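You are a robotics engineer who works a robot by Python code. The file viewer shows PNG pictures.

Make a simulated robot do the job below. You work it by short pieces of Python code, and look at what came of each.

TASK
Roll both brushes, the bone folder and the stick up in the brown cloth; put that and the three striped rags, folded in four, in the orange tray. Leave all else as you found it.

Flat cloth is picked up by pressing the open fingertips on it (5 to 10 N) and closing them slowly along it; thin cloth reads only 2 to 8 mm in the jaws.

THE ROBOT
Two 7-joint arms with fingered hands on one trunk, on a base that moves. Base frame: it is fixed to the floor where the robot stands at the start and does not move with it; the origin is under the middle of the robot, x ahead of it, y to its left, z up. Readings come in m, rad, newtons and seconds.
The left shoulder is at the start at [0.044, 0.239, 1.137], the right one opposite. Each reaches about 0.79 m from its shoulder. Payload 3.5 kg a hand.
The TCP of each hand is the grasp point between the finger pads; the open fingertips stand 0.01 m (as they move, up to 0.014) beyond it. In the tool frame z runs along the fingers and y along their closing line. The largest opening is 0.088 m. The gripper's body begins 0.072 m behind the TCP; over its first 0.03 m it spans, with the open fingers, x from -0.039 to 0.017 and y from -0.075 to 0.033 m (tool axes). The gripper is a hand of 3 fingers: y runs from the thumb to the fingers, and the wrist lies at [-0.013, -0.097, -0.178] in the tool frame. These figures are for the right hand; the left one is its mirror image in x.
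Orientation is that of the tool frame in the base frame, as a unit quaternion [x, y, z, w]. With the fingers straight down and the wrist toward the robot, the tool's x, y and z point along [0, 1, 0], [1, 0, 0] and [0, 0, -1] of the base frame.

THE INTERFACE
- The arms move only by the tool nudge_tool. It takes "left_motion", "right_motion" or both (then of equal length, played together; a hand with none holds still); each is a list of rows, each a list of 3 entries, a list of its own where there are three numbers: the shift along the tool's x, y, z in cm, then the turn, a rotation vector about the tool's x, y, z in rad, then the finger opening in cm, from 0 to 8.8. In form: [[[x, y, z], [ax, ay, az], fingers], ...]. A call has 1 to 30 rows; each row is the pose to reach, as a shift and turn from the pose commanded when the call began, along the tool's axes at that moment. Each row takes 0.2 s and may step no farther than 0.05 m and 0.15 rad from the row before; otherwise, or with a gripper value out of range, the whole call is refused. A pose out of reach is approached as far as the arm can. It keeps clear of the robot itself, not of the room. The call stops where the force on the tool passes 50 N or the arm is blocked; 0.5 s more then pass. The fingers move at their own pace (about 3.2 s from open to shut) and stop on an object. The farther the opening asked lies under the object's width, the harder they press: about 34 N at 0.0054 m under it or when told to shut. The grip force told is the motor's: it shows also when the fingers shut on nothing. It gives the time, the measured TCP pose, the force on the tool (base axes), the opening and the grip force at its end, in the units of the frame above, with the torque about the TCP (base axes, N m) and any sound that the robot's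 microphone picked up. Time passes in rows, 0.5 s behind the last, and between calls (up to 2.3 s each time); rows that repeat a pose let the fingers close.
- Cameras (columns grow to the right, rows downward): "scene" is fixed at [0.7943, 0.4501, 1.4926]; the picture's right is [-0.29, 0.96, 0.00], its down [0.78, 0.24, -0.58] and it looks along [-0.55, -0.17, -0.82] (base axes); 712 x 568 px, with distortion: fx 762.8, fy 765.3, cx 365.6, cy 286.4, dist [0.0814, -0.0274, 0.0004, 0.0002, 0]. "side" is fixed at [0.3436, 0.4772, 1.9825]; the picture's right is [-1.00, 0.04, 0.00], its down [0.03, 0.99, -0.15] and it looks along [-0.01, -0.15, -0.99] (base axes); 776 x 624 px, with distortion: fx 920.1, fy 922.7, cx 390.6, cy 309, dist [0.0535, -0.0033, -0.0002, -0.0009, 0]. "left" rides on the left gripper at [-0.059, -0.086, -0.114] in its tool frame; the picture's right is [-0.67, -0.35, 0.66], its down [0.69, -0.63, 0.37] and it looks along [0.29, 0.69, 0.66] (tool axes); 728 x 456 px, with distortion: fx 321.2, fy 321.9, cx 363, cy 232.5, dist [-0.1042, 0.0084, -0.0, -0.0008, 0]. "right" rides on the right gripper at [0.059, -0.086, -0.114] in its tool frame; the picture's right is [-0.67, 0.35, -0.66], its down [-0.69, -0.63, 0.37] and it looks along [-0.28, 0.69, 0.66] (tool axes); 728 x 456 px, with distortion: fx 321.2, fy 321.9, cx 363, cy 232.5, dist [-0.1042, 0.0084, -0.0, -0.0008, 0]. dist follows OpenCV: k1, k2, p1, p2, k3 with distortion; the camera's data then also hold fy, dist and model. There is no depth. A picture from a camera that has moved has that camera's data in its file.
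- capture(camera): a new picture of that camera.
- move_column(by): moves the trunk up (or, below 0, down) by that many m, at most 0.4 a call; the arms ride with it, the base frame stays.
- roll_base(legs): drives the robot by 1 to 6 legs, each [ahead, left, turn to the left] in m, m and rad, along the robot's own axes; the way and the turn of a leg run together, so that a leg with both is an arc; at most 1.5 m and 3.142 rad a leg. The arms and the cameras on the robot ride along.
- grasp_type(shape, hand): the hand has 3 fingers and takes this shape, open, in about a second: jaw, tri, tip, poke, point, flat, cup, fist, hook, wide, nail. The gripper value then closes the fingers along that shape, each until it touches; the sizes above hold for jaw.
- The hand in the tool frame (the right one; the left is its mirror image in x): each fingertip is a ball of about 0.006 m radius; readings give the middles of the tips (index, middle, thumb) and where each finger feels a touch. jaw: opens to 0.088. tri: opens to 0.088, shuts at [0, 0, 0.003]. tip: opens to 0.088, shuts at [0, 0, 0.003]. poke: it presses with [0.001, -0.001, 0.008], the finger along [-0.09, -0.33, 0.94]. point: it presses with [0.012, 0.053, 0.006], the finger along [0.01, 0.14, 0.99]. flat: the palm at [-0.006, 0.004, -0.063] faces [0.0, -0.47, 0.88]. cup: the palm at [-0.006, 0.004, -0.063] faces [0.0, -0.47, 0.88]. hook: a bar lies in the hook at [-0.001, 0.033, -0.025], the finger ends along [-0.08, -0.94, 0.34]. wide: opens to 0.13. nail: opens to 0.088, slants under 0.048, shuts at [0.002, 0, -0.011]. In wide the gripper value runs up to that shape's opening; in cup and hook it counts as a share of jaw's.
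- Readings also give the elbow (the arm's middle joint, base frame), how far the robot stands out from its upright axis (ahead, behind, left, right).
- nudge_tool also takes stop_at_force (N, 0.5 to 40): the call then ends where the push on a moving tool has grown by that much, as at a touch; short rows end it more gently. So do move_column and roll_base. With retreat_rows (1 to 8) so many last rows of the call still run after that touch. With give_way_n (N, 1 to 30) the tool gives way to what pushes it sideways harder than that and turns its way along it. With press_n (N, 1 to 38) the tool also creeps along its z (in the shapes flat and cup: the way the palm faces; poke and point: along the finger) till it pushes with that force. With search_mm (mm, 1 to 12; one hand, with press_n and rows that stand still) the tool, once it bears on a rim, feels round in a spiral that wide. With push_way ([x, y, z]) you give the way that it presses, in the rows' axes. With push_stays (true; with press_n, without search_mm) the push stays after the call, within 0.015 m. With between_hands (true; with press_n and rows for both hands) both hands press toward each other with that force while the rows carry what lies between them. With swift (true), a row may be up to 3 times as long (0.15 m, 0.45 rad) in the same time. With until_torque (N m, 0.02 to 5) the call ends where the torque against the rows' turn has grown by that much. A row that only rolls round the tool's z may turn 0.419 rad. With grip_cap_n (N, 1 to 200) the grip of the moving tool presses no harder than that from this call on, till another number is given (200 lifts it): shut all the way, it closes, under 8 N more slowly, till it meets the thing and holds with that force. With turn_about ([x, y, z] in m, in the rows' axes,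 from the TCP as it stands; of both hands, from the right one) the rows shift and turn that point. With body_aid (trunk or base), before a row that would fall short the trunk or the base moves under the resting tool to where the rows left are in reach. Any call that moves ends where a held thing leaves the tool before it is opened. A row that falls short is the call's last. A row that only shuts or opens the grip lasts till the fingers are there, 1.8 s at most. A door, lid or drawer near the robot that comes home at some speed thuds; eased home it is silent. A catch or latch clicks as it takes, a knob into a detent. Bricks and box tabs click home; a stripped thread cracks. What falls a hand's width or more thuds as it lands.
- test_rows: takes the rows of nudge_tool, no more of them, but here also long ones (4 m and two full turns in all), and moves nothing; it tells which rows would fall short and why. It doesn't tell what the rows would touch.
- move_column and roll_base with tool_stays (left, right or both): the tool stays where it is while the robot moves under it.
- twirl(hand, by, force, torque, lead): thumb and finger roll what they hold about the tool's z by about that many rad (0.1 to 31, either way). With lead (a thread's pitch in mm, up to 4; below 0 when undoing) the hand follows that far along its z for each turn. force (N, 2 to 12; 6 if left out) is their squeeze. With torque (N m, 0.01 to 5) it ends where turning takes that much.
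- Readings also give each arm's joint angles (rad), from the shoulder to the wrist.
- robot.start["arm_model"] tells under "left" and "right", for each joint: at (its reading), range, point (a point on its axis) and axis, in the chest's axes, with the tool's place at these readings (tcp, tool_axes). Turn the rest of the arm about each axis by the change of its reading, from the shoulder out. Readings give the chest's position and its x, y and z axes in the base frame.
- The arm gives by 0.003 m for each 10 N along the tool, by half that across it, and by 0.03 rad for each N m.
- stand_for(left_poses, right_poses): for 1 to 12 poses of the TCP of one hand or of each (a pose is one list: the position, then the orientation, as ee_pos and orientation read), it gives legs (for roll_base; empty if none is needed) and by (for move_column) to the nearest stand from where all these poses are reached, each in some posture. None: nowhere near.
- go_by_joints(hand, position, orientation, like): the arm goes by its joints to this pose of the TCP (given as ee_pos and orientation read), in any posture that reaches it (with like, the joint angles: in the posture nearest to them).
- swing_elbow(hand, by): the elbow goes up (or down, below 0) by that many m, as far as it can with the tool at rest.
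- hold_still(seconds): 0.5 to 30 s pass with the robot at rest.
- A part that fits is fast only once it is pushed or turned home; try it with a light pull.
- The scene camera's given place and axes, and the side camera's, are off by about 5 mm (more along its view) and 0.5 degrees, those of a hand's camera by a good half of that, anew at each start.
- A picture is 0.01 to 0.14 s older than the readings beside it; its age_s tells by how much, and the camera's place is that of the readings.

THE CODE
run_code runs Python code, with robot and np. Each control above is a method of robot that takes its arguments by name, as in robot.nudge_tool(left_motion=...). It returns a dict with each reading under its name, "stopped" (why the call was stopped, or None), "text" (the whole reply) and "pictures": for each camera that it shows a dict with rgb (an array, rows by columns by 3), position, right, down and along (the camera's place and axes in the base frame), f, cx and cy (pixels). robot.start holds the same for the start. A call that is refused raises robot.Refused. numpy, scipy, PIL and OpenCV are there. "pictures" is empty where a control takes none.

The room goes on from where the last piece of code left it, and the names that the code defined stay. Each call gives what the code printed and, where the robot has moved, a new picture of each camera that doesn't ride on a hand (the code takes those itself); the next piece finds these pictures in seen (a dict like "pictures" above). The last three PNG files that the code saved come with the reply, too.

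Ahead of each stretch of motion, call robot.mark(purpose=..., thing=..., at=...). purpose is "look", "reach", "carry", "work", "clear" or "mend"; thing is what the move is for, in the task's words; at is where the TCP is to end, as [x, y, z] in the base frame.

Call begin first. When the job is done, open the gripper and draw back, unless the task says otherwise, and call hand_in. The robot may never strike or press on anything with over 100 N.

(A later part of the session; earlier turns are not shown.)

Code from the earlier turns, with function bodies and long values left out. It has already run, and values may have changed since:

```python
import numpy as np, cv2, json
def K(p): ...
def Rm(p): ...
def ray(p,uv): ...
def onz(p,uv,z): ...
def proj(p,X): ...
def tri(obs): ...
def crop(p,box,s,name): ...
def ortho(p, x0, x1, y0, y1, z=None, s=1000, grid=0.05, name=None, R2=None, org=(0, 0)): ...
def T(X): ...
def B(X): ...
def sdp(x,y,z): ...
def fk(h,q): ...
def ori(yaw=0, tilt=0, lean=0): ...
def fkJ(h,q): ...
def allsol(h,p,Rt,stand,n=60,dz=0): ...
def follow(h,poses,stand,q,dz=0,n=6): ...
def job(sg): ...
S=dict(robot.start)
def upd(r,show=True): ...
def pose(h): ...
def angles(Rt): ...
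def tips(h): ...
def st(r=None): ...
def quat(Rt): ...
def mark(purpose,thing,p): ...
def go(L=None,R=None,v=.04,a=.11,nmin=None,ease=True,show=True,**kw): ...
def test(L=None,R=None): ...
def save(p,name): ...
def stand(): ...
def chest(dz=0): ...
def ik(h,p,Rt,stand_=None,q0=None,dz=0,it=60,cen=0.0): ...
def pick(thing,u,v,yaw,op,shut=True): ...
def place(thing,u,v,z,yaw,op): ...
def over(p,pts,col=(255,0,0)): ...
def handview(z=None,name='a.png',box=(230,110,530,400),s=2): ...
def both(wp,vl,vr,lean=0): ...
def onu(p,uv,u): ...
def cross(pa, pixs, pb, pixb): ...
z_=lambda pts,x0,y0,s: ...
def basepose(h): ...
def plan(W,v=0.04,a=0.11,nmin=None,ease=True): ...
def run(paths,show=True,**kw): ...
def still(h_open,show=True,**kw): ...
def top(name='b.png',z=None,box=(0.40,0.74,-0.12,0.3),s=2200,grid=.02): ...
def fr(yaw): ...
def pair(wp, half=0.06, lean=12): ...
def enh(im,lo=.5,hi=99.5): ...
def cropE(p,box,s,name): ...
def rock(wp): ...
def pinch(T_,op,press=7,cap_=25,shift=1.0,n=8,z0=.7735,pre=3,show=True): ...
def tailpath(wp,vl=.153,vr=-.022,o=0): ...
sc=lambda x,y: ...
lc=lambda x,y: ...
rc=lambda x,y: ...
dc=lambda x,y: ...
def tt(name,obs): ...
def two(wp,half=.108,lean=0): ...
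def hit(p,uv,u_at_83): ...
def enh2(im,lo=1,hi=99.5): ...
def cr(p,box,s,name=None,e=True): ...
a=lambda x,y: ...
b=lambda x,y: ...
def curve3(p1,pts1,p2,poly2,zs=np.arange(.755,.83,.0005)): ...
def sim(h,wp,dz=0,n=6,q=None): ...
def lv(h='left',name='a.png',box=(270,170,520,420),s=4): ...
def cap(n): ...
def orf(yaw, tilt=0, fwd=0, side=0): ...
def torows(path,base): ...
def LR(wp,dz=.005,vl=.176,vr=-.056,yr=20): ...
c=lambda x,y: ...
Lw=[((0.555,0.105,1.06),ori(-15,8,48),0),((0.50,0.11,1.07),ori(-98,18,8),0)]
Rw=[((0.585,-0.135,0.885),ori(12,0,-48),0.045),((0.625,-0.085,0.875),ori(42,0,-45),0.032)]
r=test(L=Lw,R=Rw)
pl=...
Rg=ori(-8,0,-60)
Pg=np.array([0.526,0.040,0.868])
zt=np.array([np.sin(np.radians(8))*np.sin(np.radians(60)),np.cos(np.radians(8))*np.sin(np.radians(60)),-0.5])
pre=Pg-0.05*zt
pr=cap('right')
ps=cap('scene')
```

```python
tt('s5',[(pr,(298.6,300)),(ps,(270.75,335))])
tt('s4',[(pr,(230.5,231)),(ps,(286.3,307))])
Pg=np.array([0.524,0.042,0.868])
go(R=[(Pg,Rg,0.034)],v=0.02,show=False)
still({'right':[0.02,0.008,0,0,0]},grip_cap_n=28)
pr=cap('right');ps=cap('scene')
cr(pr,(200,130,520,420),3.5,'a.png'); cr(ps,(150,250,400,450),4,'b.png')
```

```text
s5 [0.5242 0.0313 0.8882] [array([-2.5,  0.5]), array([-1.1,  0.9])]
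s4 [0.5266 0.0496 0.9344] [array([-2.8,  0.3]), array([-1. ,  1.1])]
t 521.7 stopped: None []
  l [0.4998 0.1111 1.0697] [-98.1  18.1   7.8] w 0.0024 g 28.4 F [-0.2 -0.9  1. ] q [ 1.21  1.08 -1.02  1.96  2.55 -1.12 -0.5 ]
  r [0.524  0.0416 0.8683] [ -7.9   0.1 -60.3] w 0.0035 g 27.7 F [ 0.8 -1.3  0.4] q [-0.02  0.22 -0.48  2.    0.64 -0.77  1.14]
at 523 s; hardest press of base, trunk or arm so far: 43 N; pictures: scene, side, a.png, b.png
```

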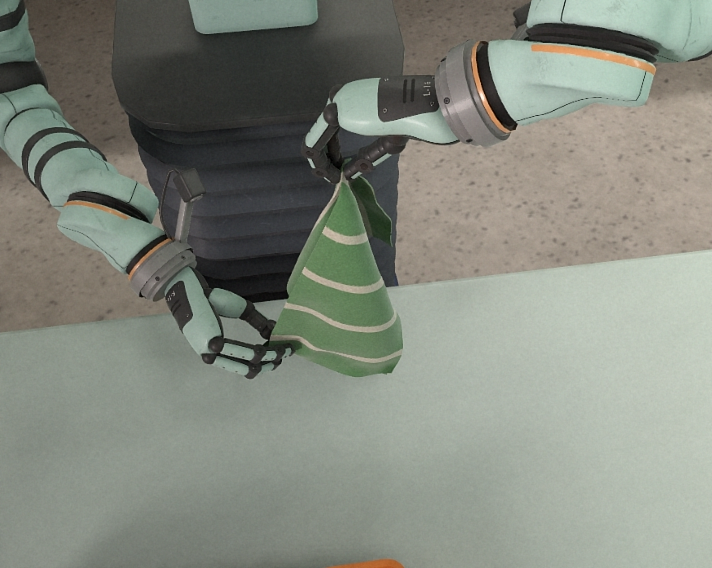

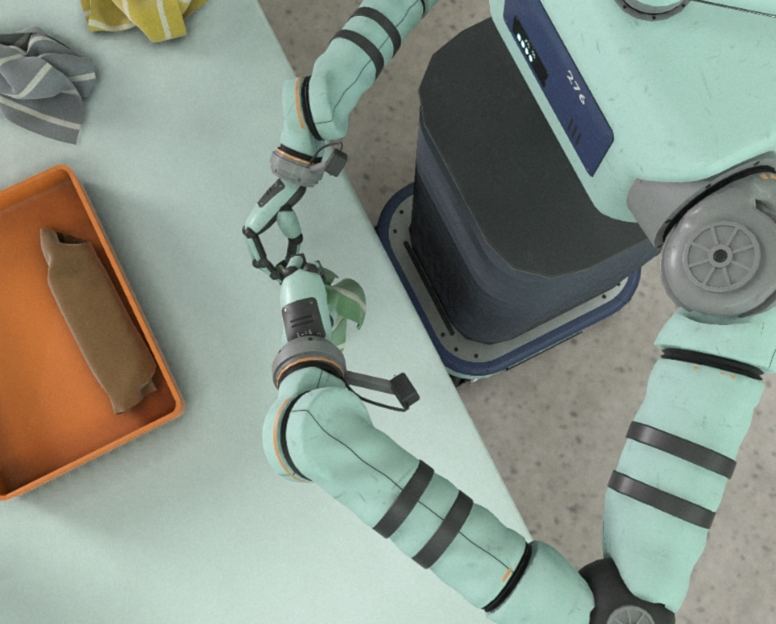

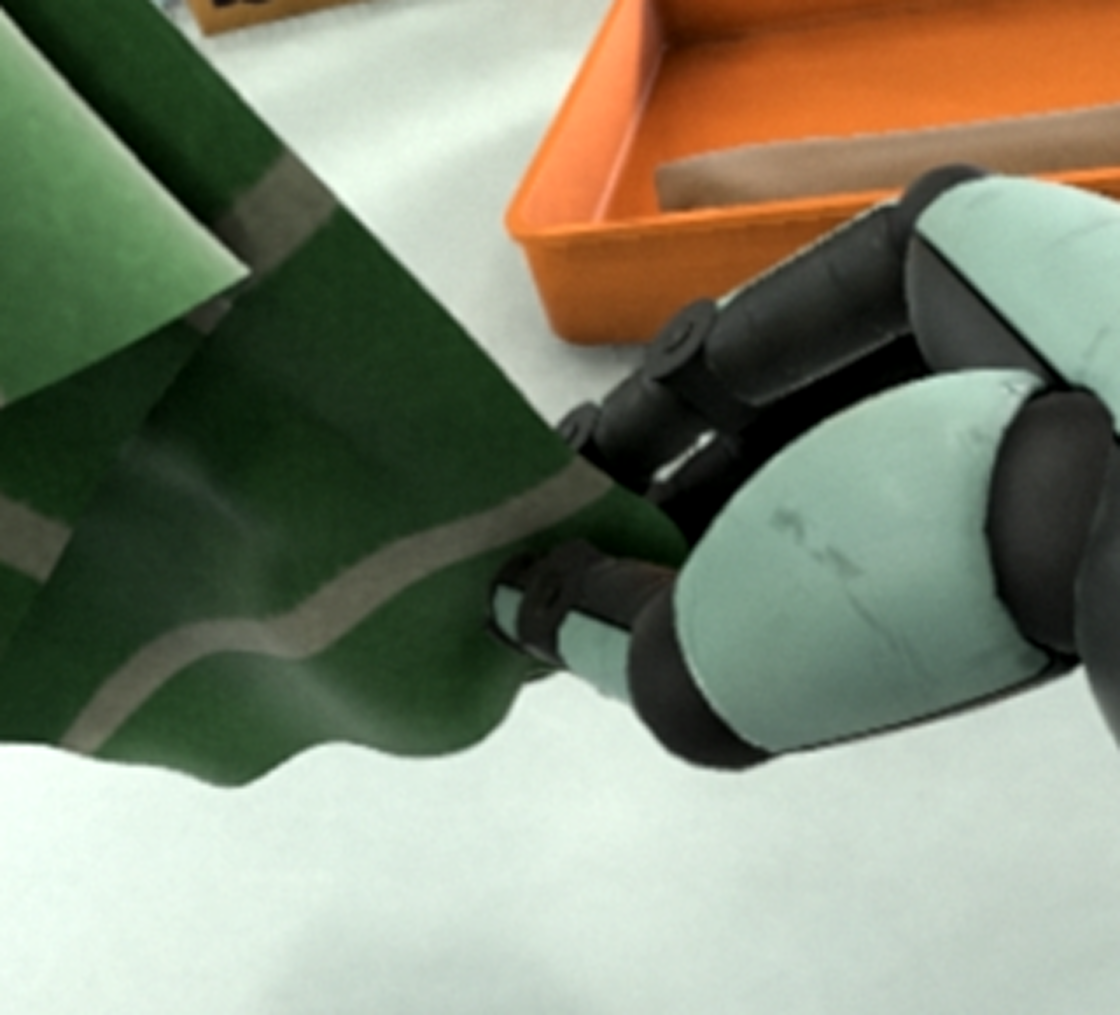

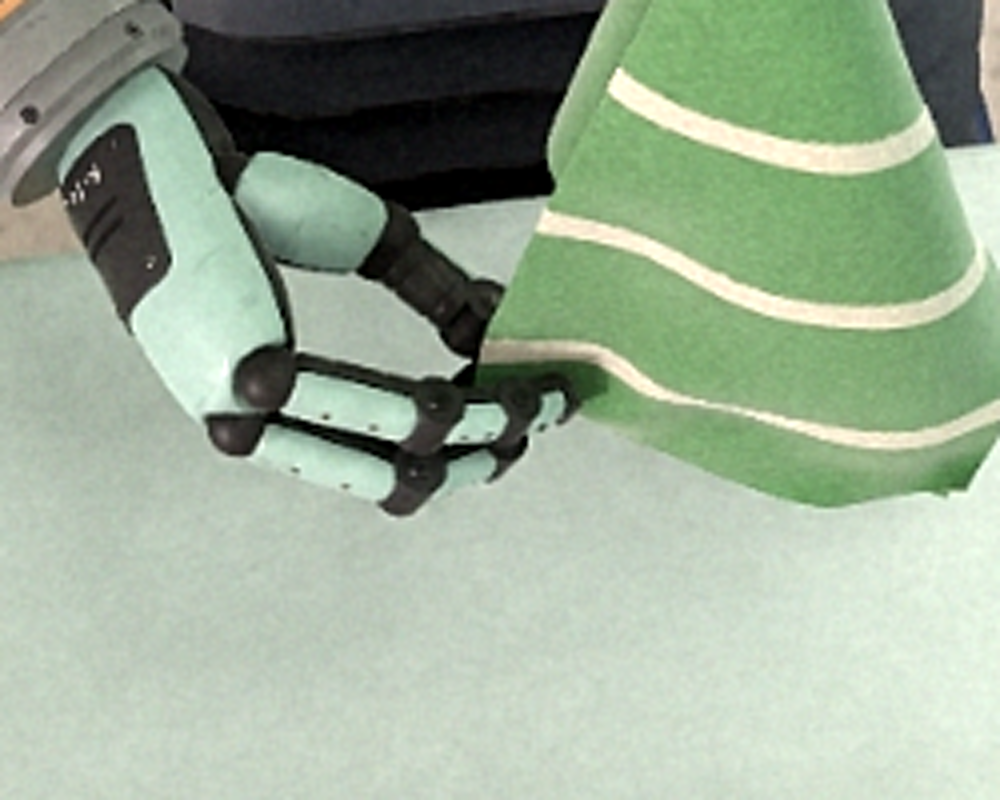

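```python
def pairpos(mid,az,el,d):
    e=np.array([np.cos(np.radians(el))*np.cos(np.radians(az)),np.cos(np.radians(el))*np.sin(np.radians(az)),np.sin(np.radians(el))])
    return np.array(mid)-e*d/2, np.array(mid)+e*d/2
Lw=[];Rw=[]
for mid,az,el,d,oL,oR in [((0.53,0.085,0.975),-50,-48,0.212,(-105,17,12),(18,3,-45)),
                    ((0.555,0.10,0.965),-28,-22,0.213,(-106,14,6),(50,6,-22)),
                    ((0.575,0.11,0.94),-12,0,0.216,(-102,10,0),(78,10,0))]:
    a,b=pairpos(mid,az,el,d); Lw.append((a,ori(*oL),0)); Rw.append((b,ori(*oR),0))
r=test(L=Lw,R=Rw)
if 'every row' in r['text']:
    mark('work','green rag',Rw[-1][0])
    go(L=Lw,R=Rw,v=0.03,a=0.1)
    robot.hold_still(seconds=0.5)
    pr=cap('right');pl=cap('left');pd=cap('side');ps=cap('scene')
    cr(pr,(0,0,728,456),1.5,'a.png'); cr(pl,(0,0,728,456),1.5,'b.png'); cr(ps,(150,200,550,568),2.5,'c.png')
```

```text
every row is in reach
left fingertips at the last pose, as now bent (base frame): [[0.367, 0.309, 0.938], [0.379, 0.309, 0.939], [0.371, 0.319, 0.939]]
right fingertips at the last pose, as now bent (base frame): [[0.574, 0.371, 0.939], [0.589, 0.37, 0.939], [0.58, 0.362, 0.939]]
t 531.6 stopped: None []
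  l [0.4695 0.1314 0.9408] [-102.     9.9    0.2] w 0.001 g 28.0 F [-0.5 -0.1  1.4] q [ 0.98  1.07 -1.13  2.08  2.09 -0.97 -0.58]
  r [0.6811 0.0882 0.9402] [78.   9.9  0.2] w 0.0 g 28.0 F [-0.4  0.7  0.2] q [ 1.06  0.34 -0.71  1.18  1.71 -1.26 -0.34]
at 532 s; hardest press of base, trunk or arm so far: 43 N; pictures: scene, side, a.png, b.png, c.png
```

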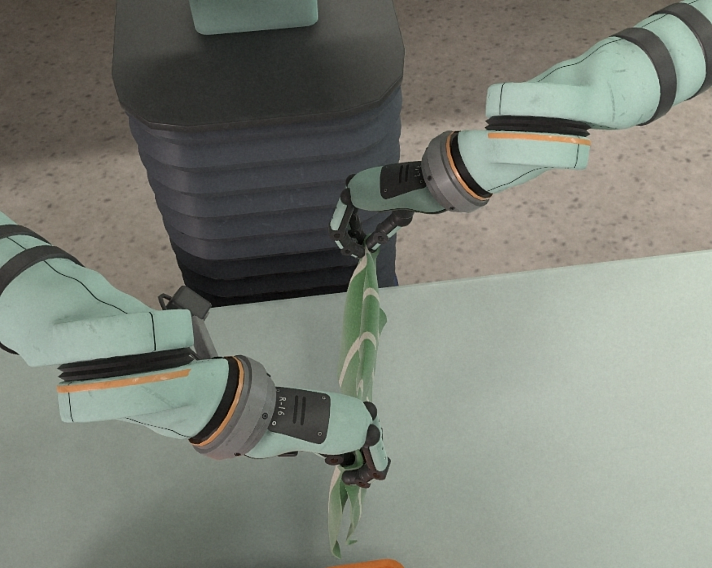

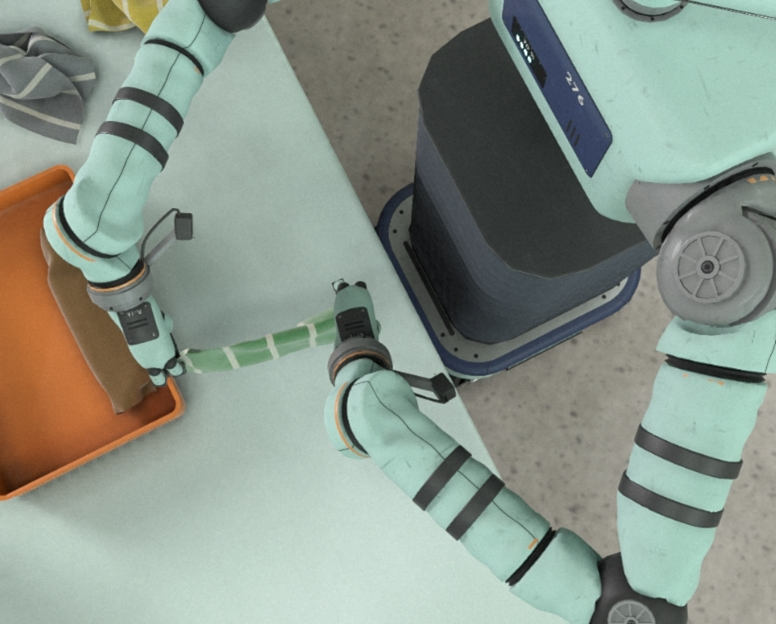

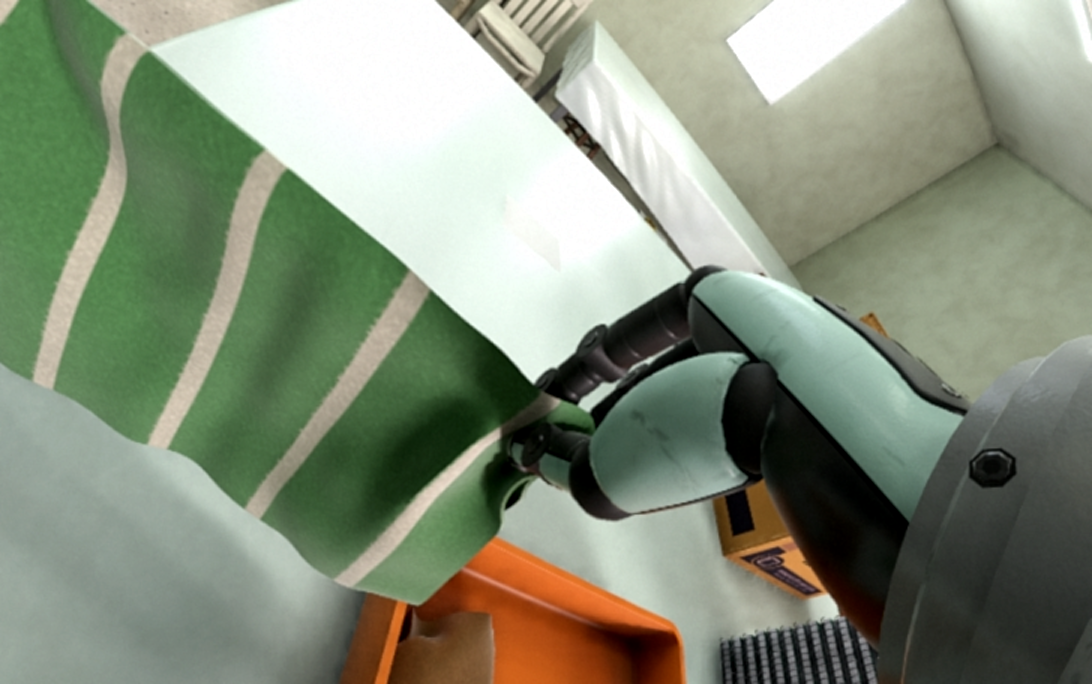

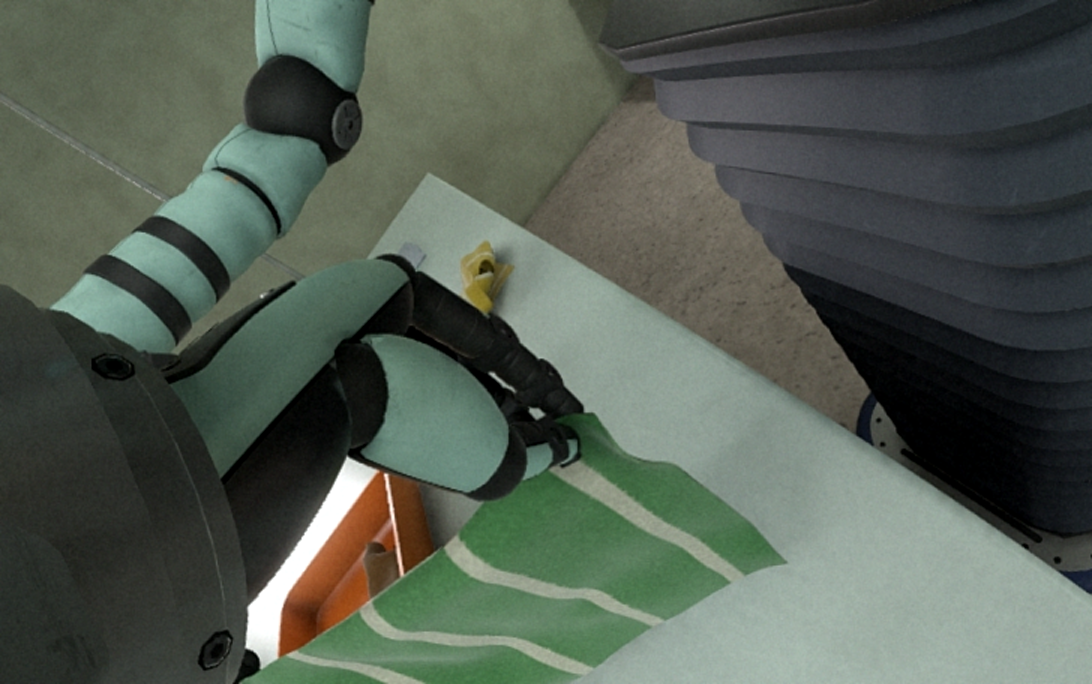

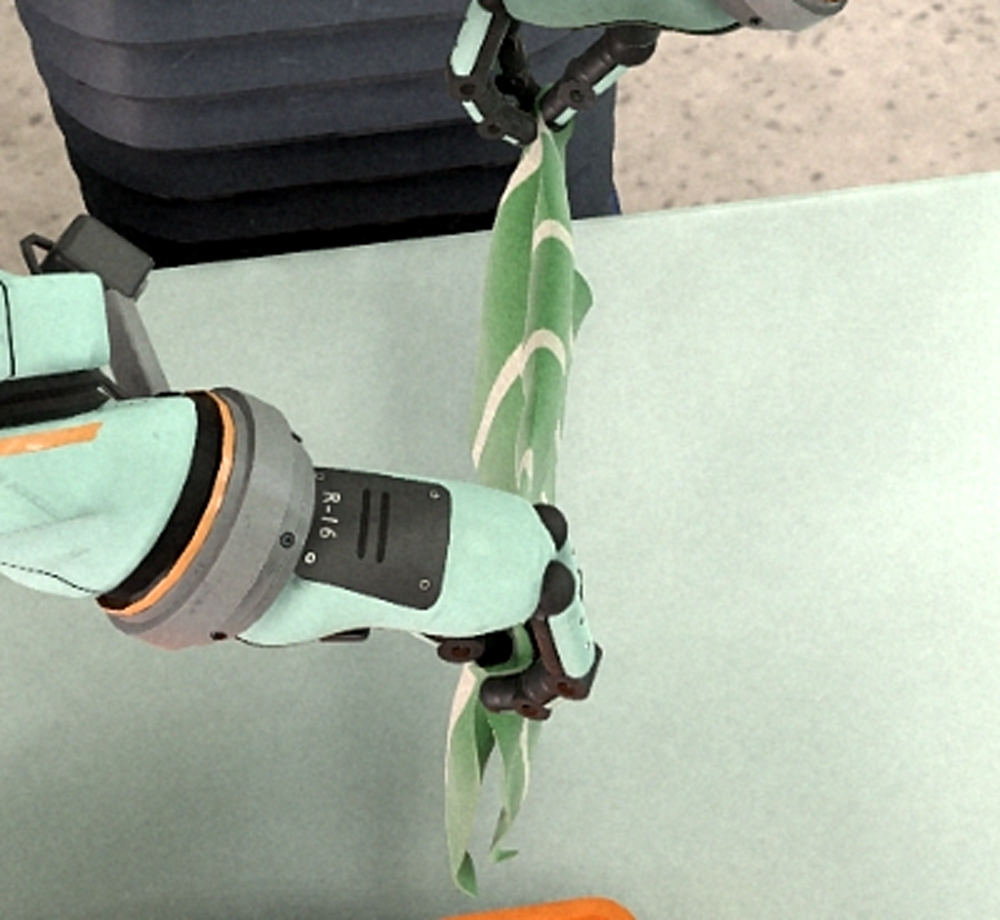

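```python
dirv=np.array([np.cos(np.radians(-100)),np.sin(np.radians(-100)),0])
m0=np.array([0.574,0.102,0])
Lw=[];Rw=[]
for dd,z,tl,tr in [(0.0,0.90,5,14),(0.032,0.874,0,20),(0.08,0.835,-6,26),(0.13,0.797,-12,30),(0.16,0.778,-15,32)]:
    a,b=pairpos(m0+dirv*dd+[0,0,z],-12,0,0.216); Lw.append((a,ori(-102,tl,0),0)); Rw.append((b,ori(78,tr,0),0))
sim('left',Lw[-1:],n=3); sim('right',Rw[-1:],n=3)
r=test(L=Lw,R=Rw)
if 'every row' in r['text']:
    mark('work','green rag',Rw[-1][0])
    go(L=Lw,R=Rw,v=0.022,a=0.1)
    print(T(S['left_elbow']),T(S['right_elbow']))
    pr=cap('right');pl=cap('left');pd=cap('side');ps=cap('scene')
    cr(pr,(0,0,728,456),1.5,'a.png'); cr(pl,(0,0,728,456),1.5,'b.png'); cr(ps,(100,230,450,568),3,'c.png')
```

```text
l [ 0.441 -0.033  0.778] [-102.  -15.   -0.] [ 1.14  0.26 -1.54  1.54  1.44 -1.08  0.06] 0.0 [0.44 0.28 1.06]
r [ 0.652 -0.078  0.778] [78. 32. -0.] [ 0.65  0.36 -0.3   0.77  2.21 -1.4  -1.35] 0.0 [ 0.36 -0.27  0.98]
every row is in reach
left fingertips at the last pose, as now bent (base frame): [[0.411, 0.149, 0.773], [0.426, 0.151, 0.774], [0.416, 0.158, 0.777]]
right fingertips at the last pose, as now bent (base frame): [[0.618, 0.209, 0.78], [0.635, 0.205, 0.778], [0.623, 0.201, 0.778]]
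t 535.9 stopped: None []
  l [ 0.4406 -0.0336  0.777 ] [-101.7  -14.7   -0.1] w 0.0007 g 28.0 F [-0.1 -1.3  1.5] q [ 1.1   0.26 -1.5   1.55  1.42 -1.12  0.07]
  r [ 0.6517 -0.0786  0.7788] [78.  31.8 -0.1] w 0.0 g 28.0 F [ 0.  -0.7 -0.2] q [ 0.64  0.37 -0.3   0.8   2.2  -1.4  -1.33]
[0.4363 0.2865 1.056 ] [ 0.3565 -0.2681  0.984 ]
at 536 s; hardest press of base, trunk or arm so far: 43 N; pictures: scene, side, a.png, b.png, c.png
```

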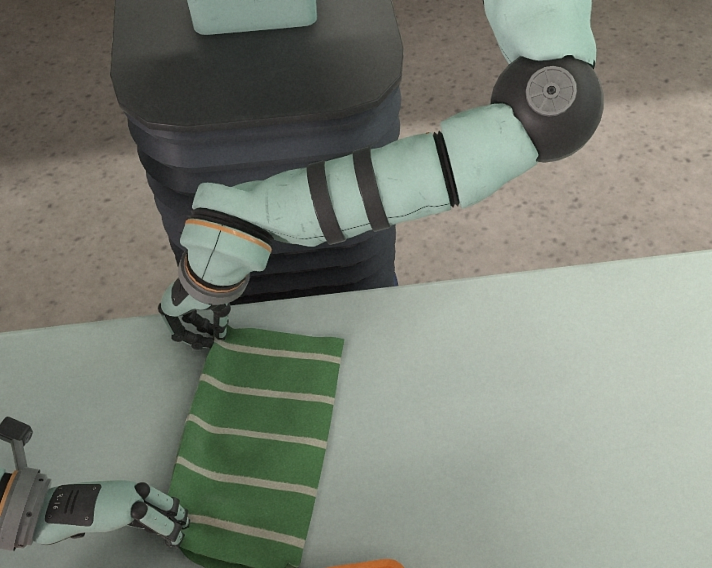

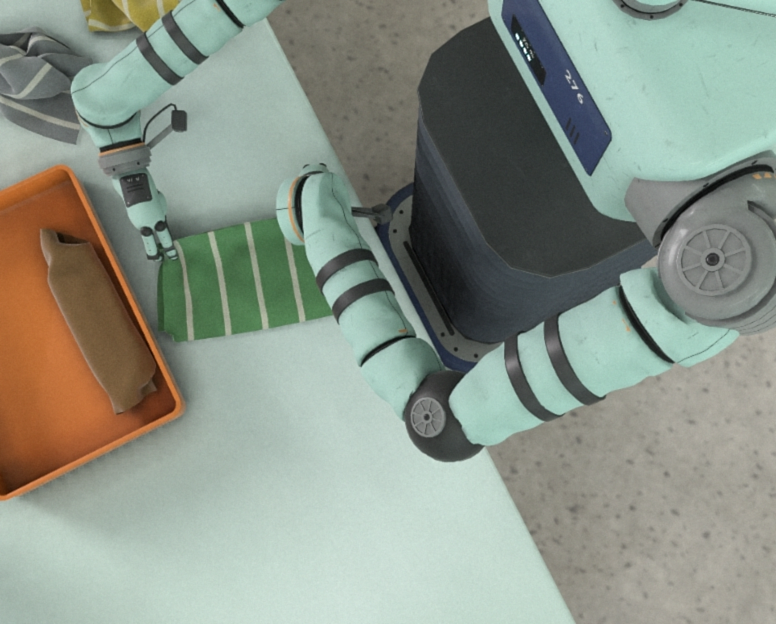

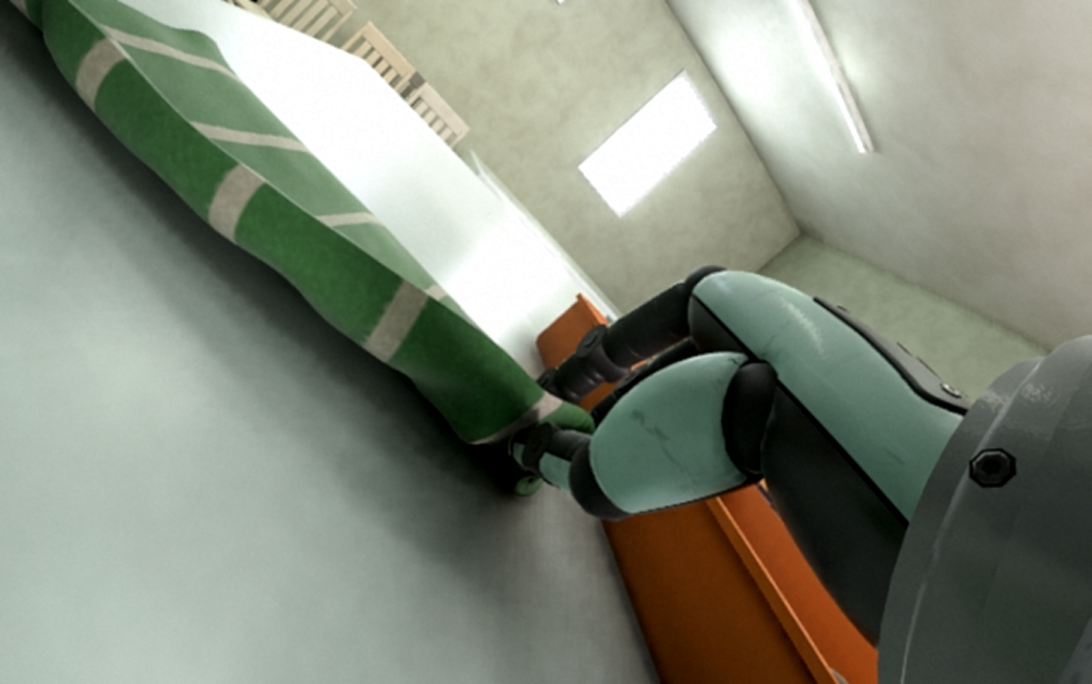

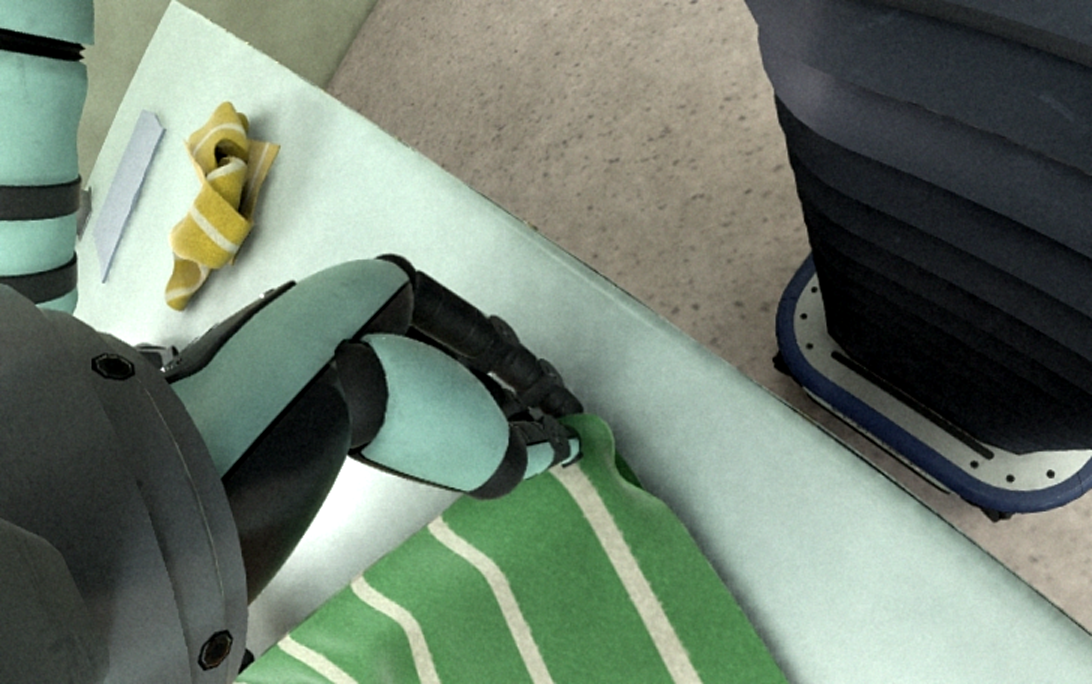

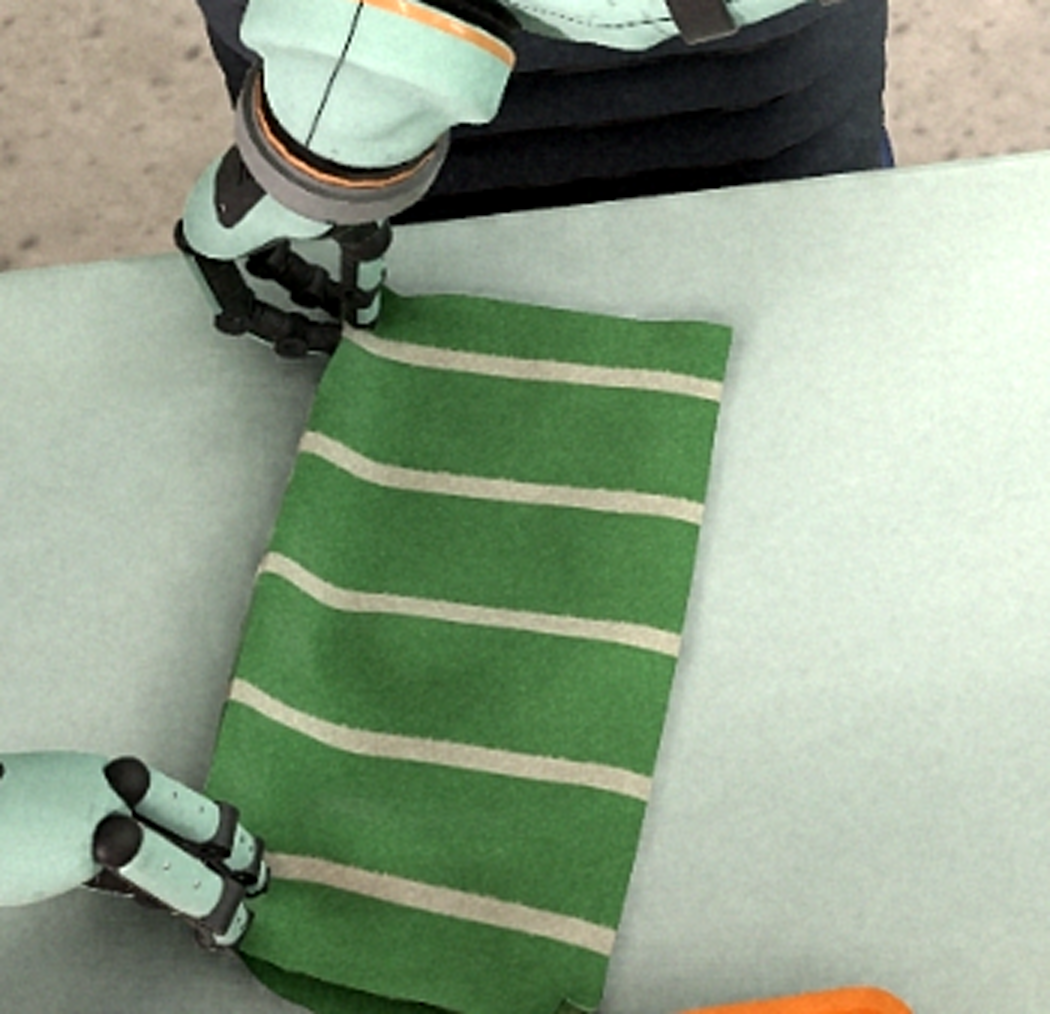

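```python
print(T(onz(ps,(326.7,445),0.765)),T(onz(ps,(343.5,339),0.765)),T(onz(ps,(304,543.5),0.765)))
pL,_=pose('left')[:2]; pR,_=pose('right')[:2]
print(pL,pR)
dv=np.array([np.cos(np.radians(-102)),np.sin(np.radians(-102)),0])
pL=np.array([0.4406,-0.0336,0.777]);pR=np.array([0.6517,-0.0786,0.7785])
Lw=[(pL+dv*0.004,ori(-102,-13,0),0.026),(pL+dv*0.04+[0,0,0.001],ori(-102,-10,0),0.026),(pL+dv*0.045+[0.0,0,0.04],ori(-92,-5,3),0.035),((0.49,0.03,0.85),ori(-55,0,10),0.055),((0.555,0.062,0.835),ori(-18,0,13),0.066)]
Rw=[(pR+dv*0.004+[0,0,0.003],ori(78,28,0),0.026),(pR+dv*0.04+[0,0,0.003],ori(78,24,0),0.026),(pR+dv*0.055+[0,0,0.04],ori(70,18,-3),0.035),((0.60,-0.135,0.85),ori(35,6,-10),0.055),((0.53,-0.056,0.835),ori(-6,0,-13),0.066)]
r=test(L=Lw,R=Rw)
```

```text
[0.5839 0.073  0.765 ] [0.4619 0.1049 0.765 ] [0.678  0.0417 0.765 ]
[ 0.4406 -0.0336  0.777 ] [ 0.6517 -0.0786  0.7788]
every row is in reach
left fingertips at the last pose, as now bent (base frame): [[0.486, 0.284, 0.834], [0.484, 0.3, 0.832], [0.475, 0.289, 0.835]]
right fingertips at the last pose, as now bent (base frame): [[0.51, 0.179, 0.833], [0.508, 0.161, 0.831], [0.503, 0.173, 0.835]]
at 536 s; hardest press of base, trunk or arm so far: 43 N; pictures: scene, side
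```

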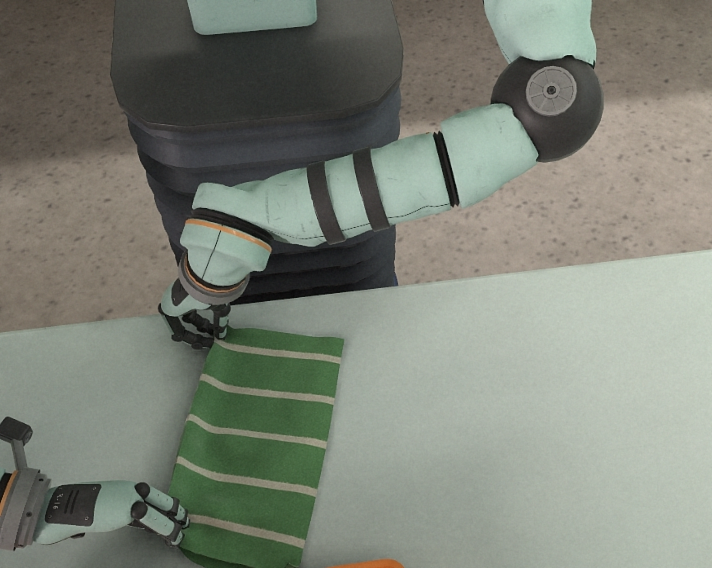

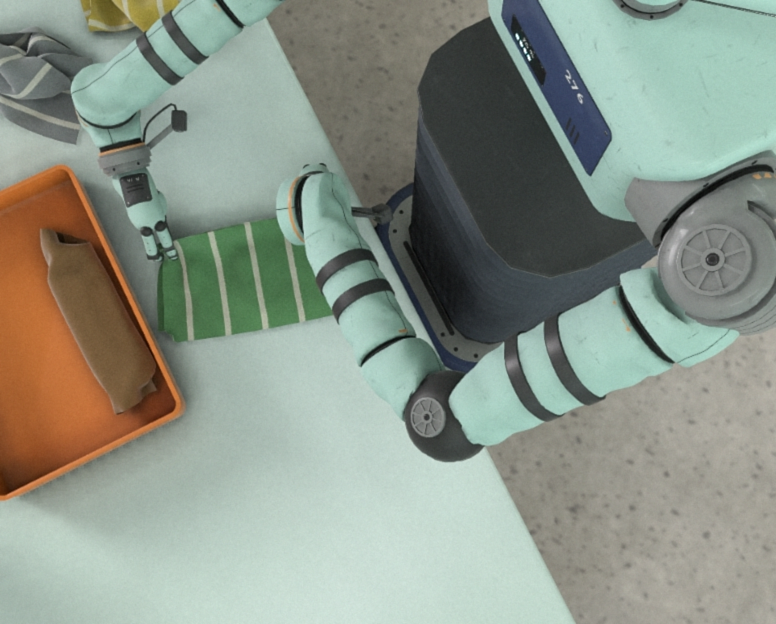

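```python
mark('clear','green rag',(0.60,-0.135,0.85))
go(L=[(pL+[0,0,0.001],ori(-102,-14,0),0.024)],R=[(pR+[0,0,0.003],ori(78,30,0),0.024)],nmin=1,show=False)
still({'left':[0.026],'right':[0.026]},show=False)
Lw=[(pL+dv*0.04+[0,0,0.001],ori(-102,-10,0),0.026),(pL+dv*0.045+[0.0,0,0.04],ori(-92,-5,3),0.035),((0.50,0.035,0.85),ori(-55,0,10),0.055),((0.578,0.062,0.83),ori(-20,0,13),0.066)]
Rw=[(pR+dv*0.04+[0,0,0.003],ori(78,24,0),0.026),(pR+dv*0.055+[0,0,0.04],ori(70,18,-3),0.035),((0.60,-0.135,0.85),ori(35,6,-10),0.055),((0.549,-0.056,0.83),ori(-8,0,-13),0.066)]
mark('reach','green rag, middle stripe',Rw[-1][0])
go(L=Lw,R=Rw,v=0.03,a=0.11)
pr=cap('right');pl=cap('left');pd=cap('side');ps=cap('scene')
cr(pr,(0,0,728,456),1.5,'a.png'); cr(pl,(0,0,728,456),1.5,'b.png'); cr(ps,(100,230,450,568),3,'c.png')
```

```text
t 542.3 stopped: None []
  l [0.5781 0.0611 0.8302] [-20.2  -0.   13. ] w 0.063 g 0.1 F [-2.2  0.   2. ] q [ 0.76  0.56 -1.04  1.78  0.8  -1.2   1.34]
  r [ 0.5482 -0.0567  0.8301] [ -7.9   0.3 -12.8] w 0.0651 g 0.0 F [-1.  -0.4  0.8] q [ 0.22  0.34 -0.55  2.03  0.5  -1.62  1.4 ]
at 542 s; hardest press of base, trunk or arm so far: 43 N; pictures: scene, side, a.png, b.png, c.png
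```

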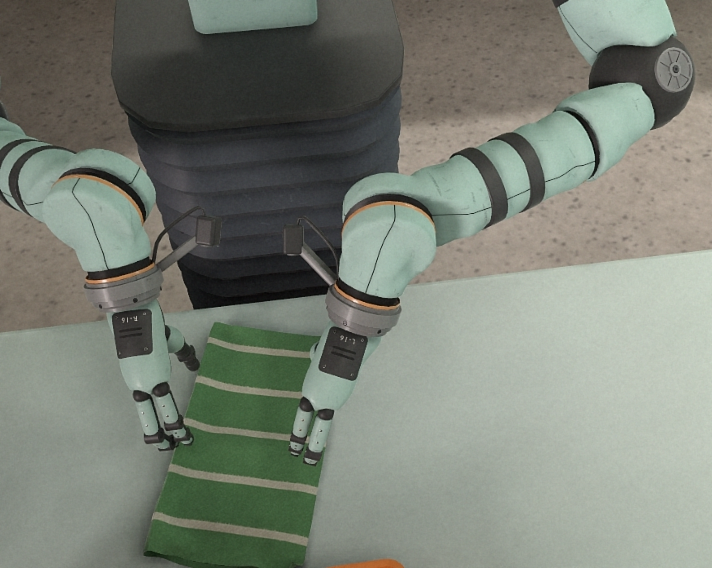

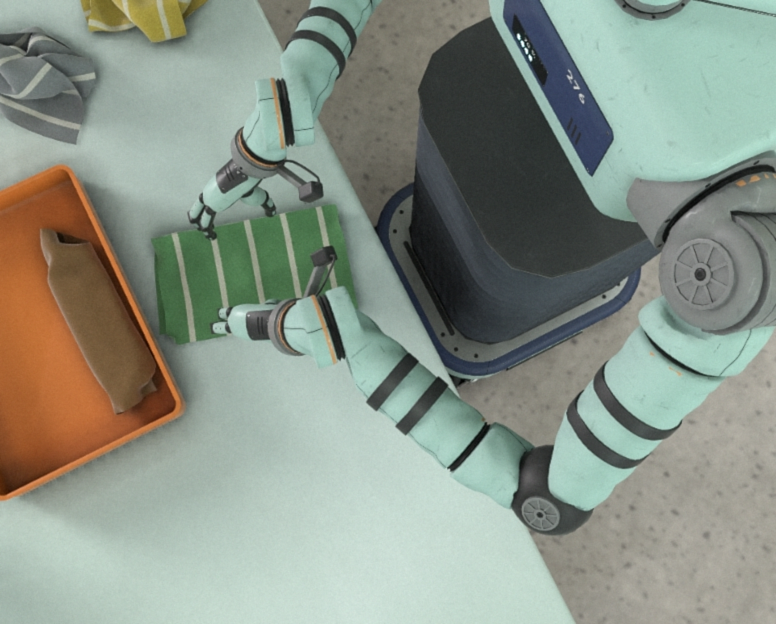

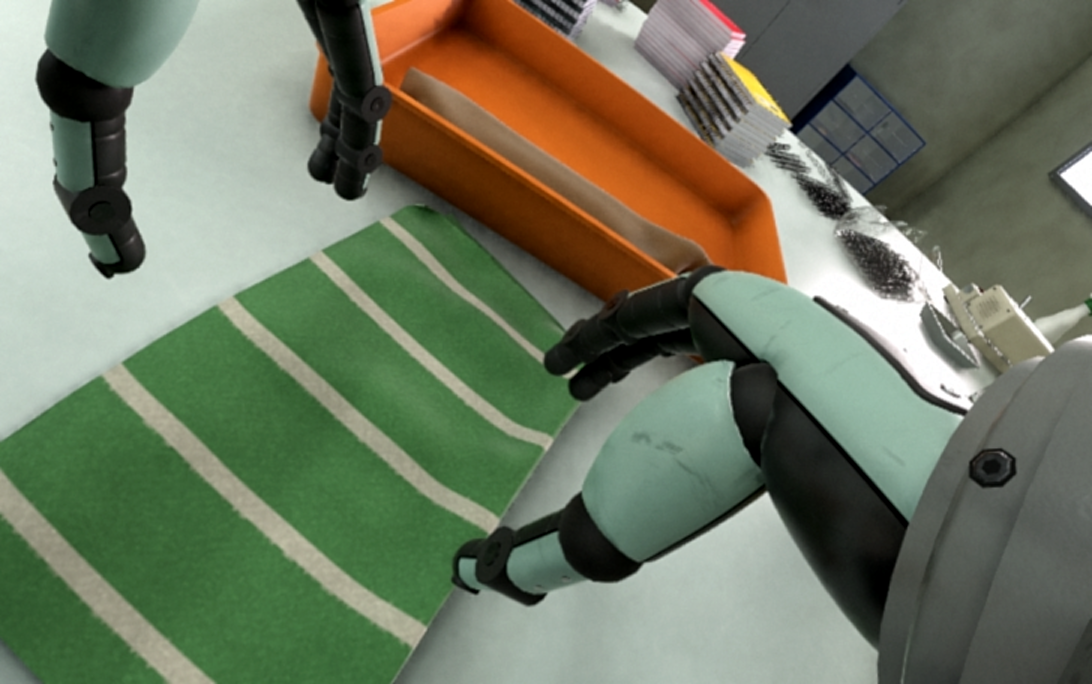

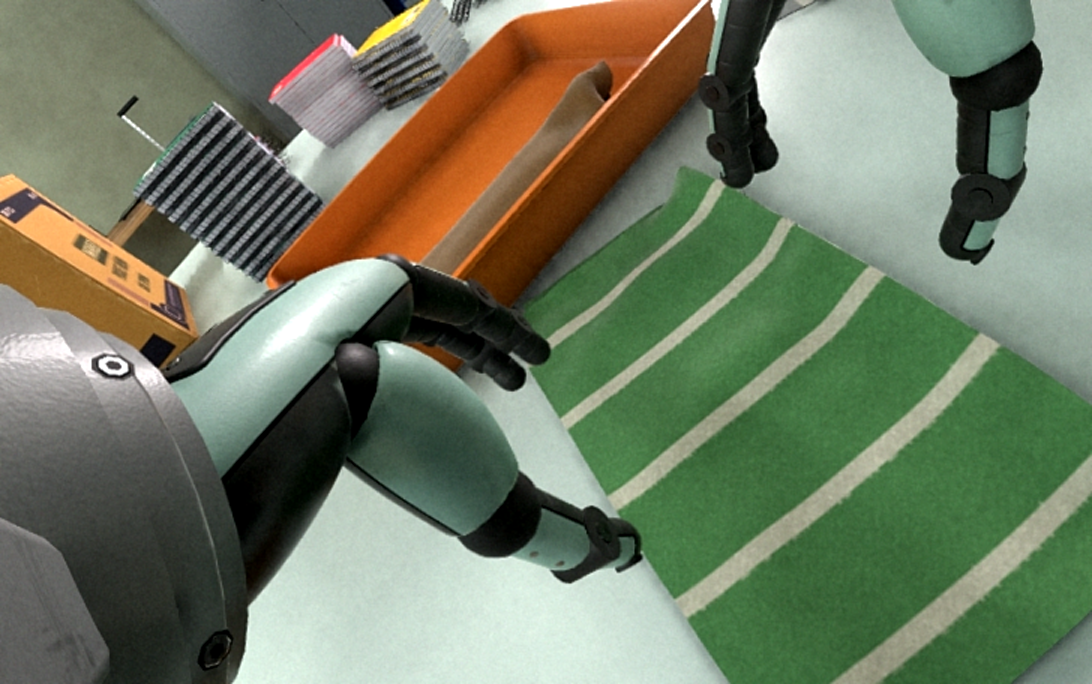

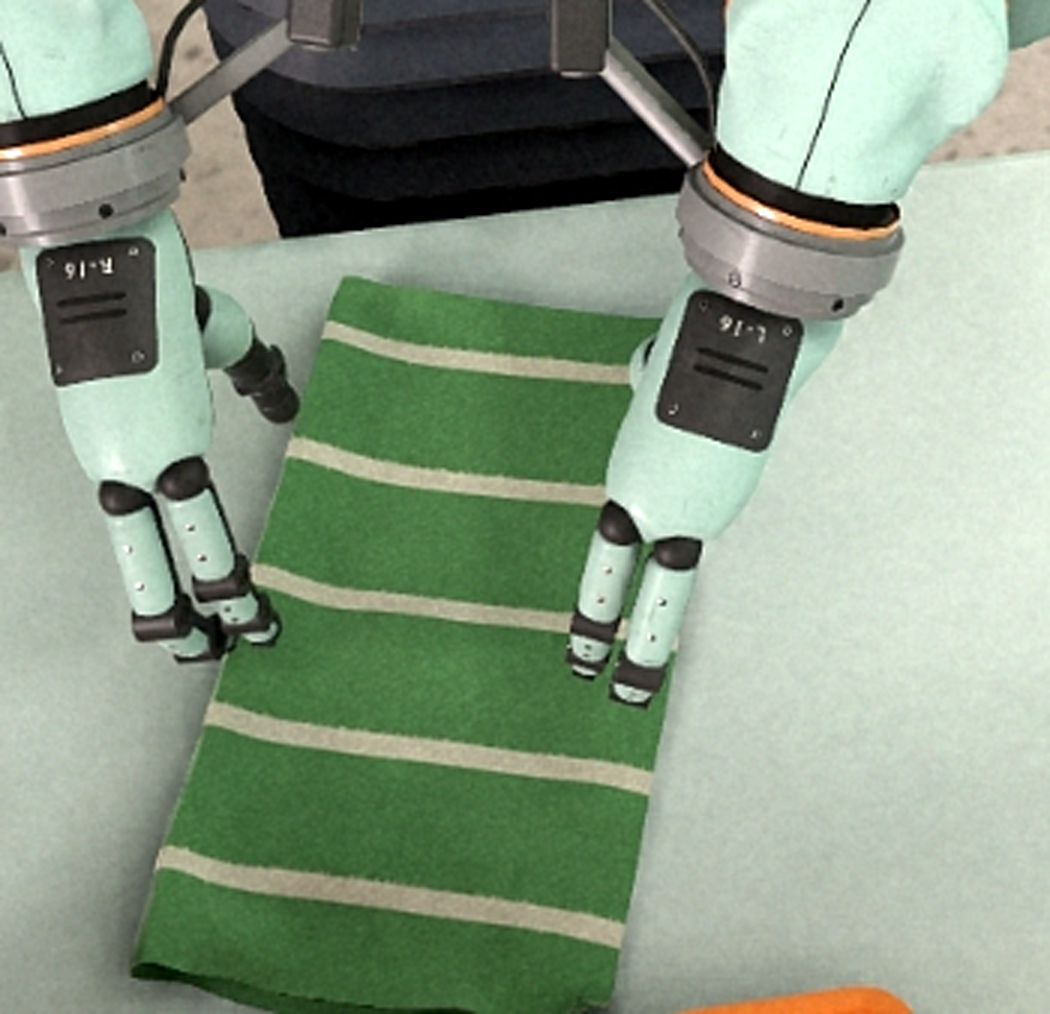

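```python
tt('mid fold',[(pr,(330,350)),(pl,(583,179)),(ps,(184,420.7))])
tt('mid open',[(pr,(150.7,201.3)),(pl,(410,335))])
tt('s2 open',[(pr,(74.5,245)),(pl,(455.5,406))])
tt('s4 open',[(pr,(211,169)),(pl,(377,282.5)),(ps,(317,491))])
tt('s2 fold',[(pr,(280.5,424.5)),(pl,(659,226)),(ps,(197,378.5))])
tt('s4 fold',[(pr,(365,297)),(pl,(526,147)),(ps,(169.5,467))])
top('a.png',z=0.765,box=(0.40,0.74,-0.16,0.18),s=2600)
```

```text
mid fold [ 0.5439 -0.0685  0.7785] [array([-3.2, -2.7]), array([ 3.1, -1.3]), array([-1.1,  0.6])]
mid open [0.5856 0.0695 0.7591] [array([ 0.1, -0.1]), array([0.1, 0.1])]
s2 open [0.5369 0.0832 0.7593] [array([-0.3,  0.2]), array([-0.2, -0.3])]
s4 open [0.6301 0.0561 0.7636] [array([-3.2, -1.2]), array([-0.3,  0.2]), array([-2.5,  1.1])]
s2 fold [ 0.4973 -0.0555  0.7779] [array([-4.7, -2.8]), array([ 3.8, -2. ]), array([-1.2,  0.8])]
s4 fold [ 0.59   -0.0824  0.7762] [array([-2. , -2.1]), array([ 2.1, -0.7]), array([-0.9,  0.3])]
at 542 s; hardest press of base, trunk or arm so far: 43 N; pictures: a.png
```

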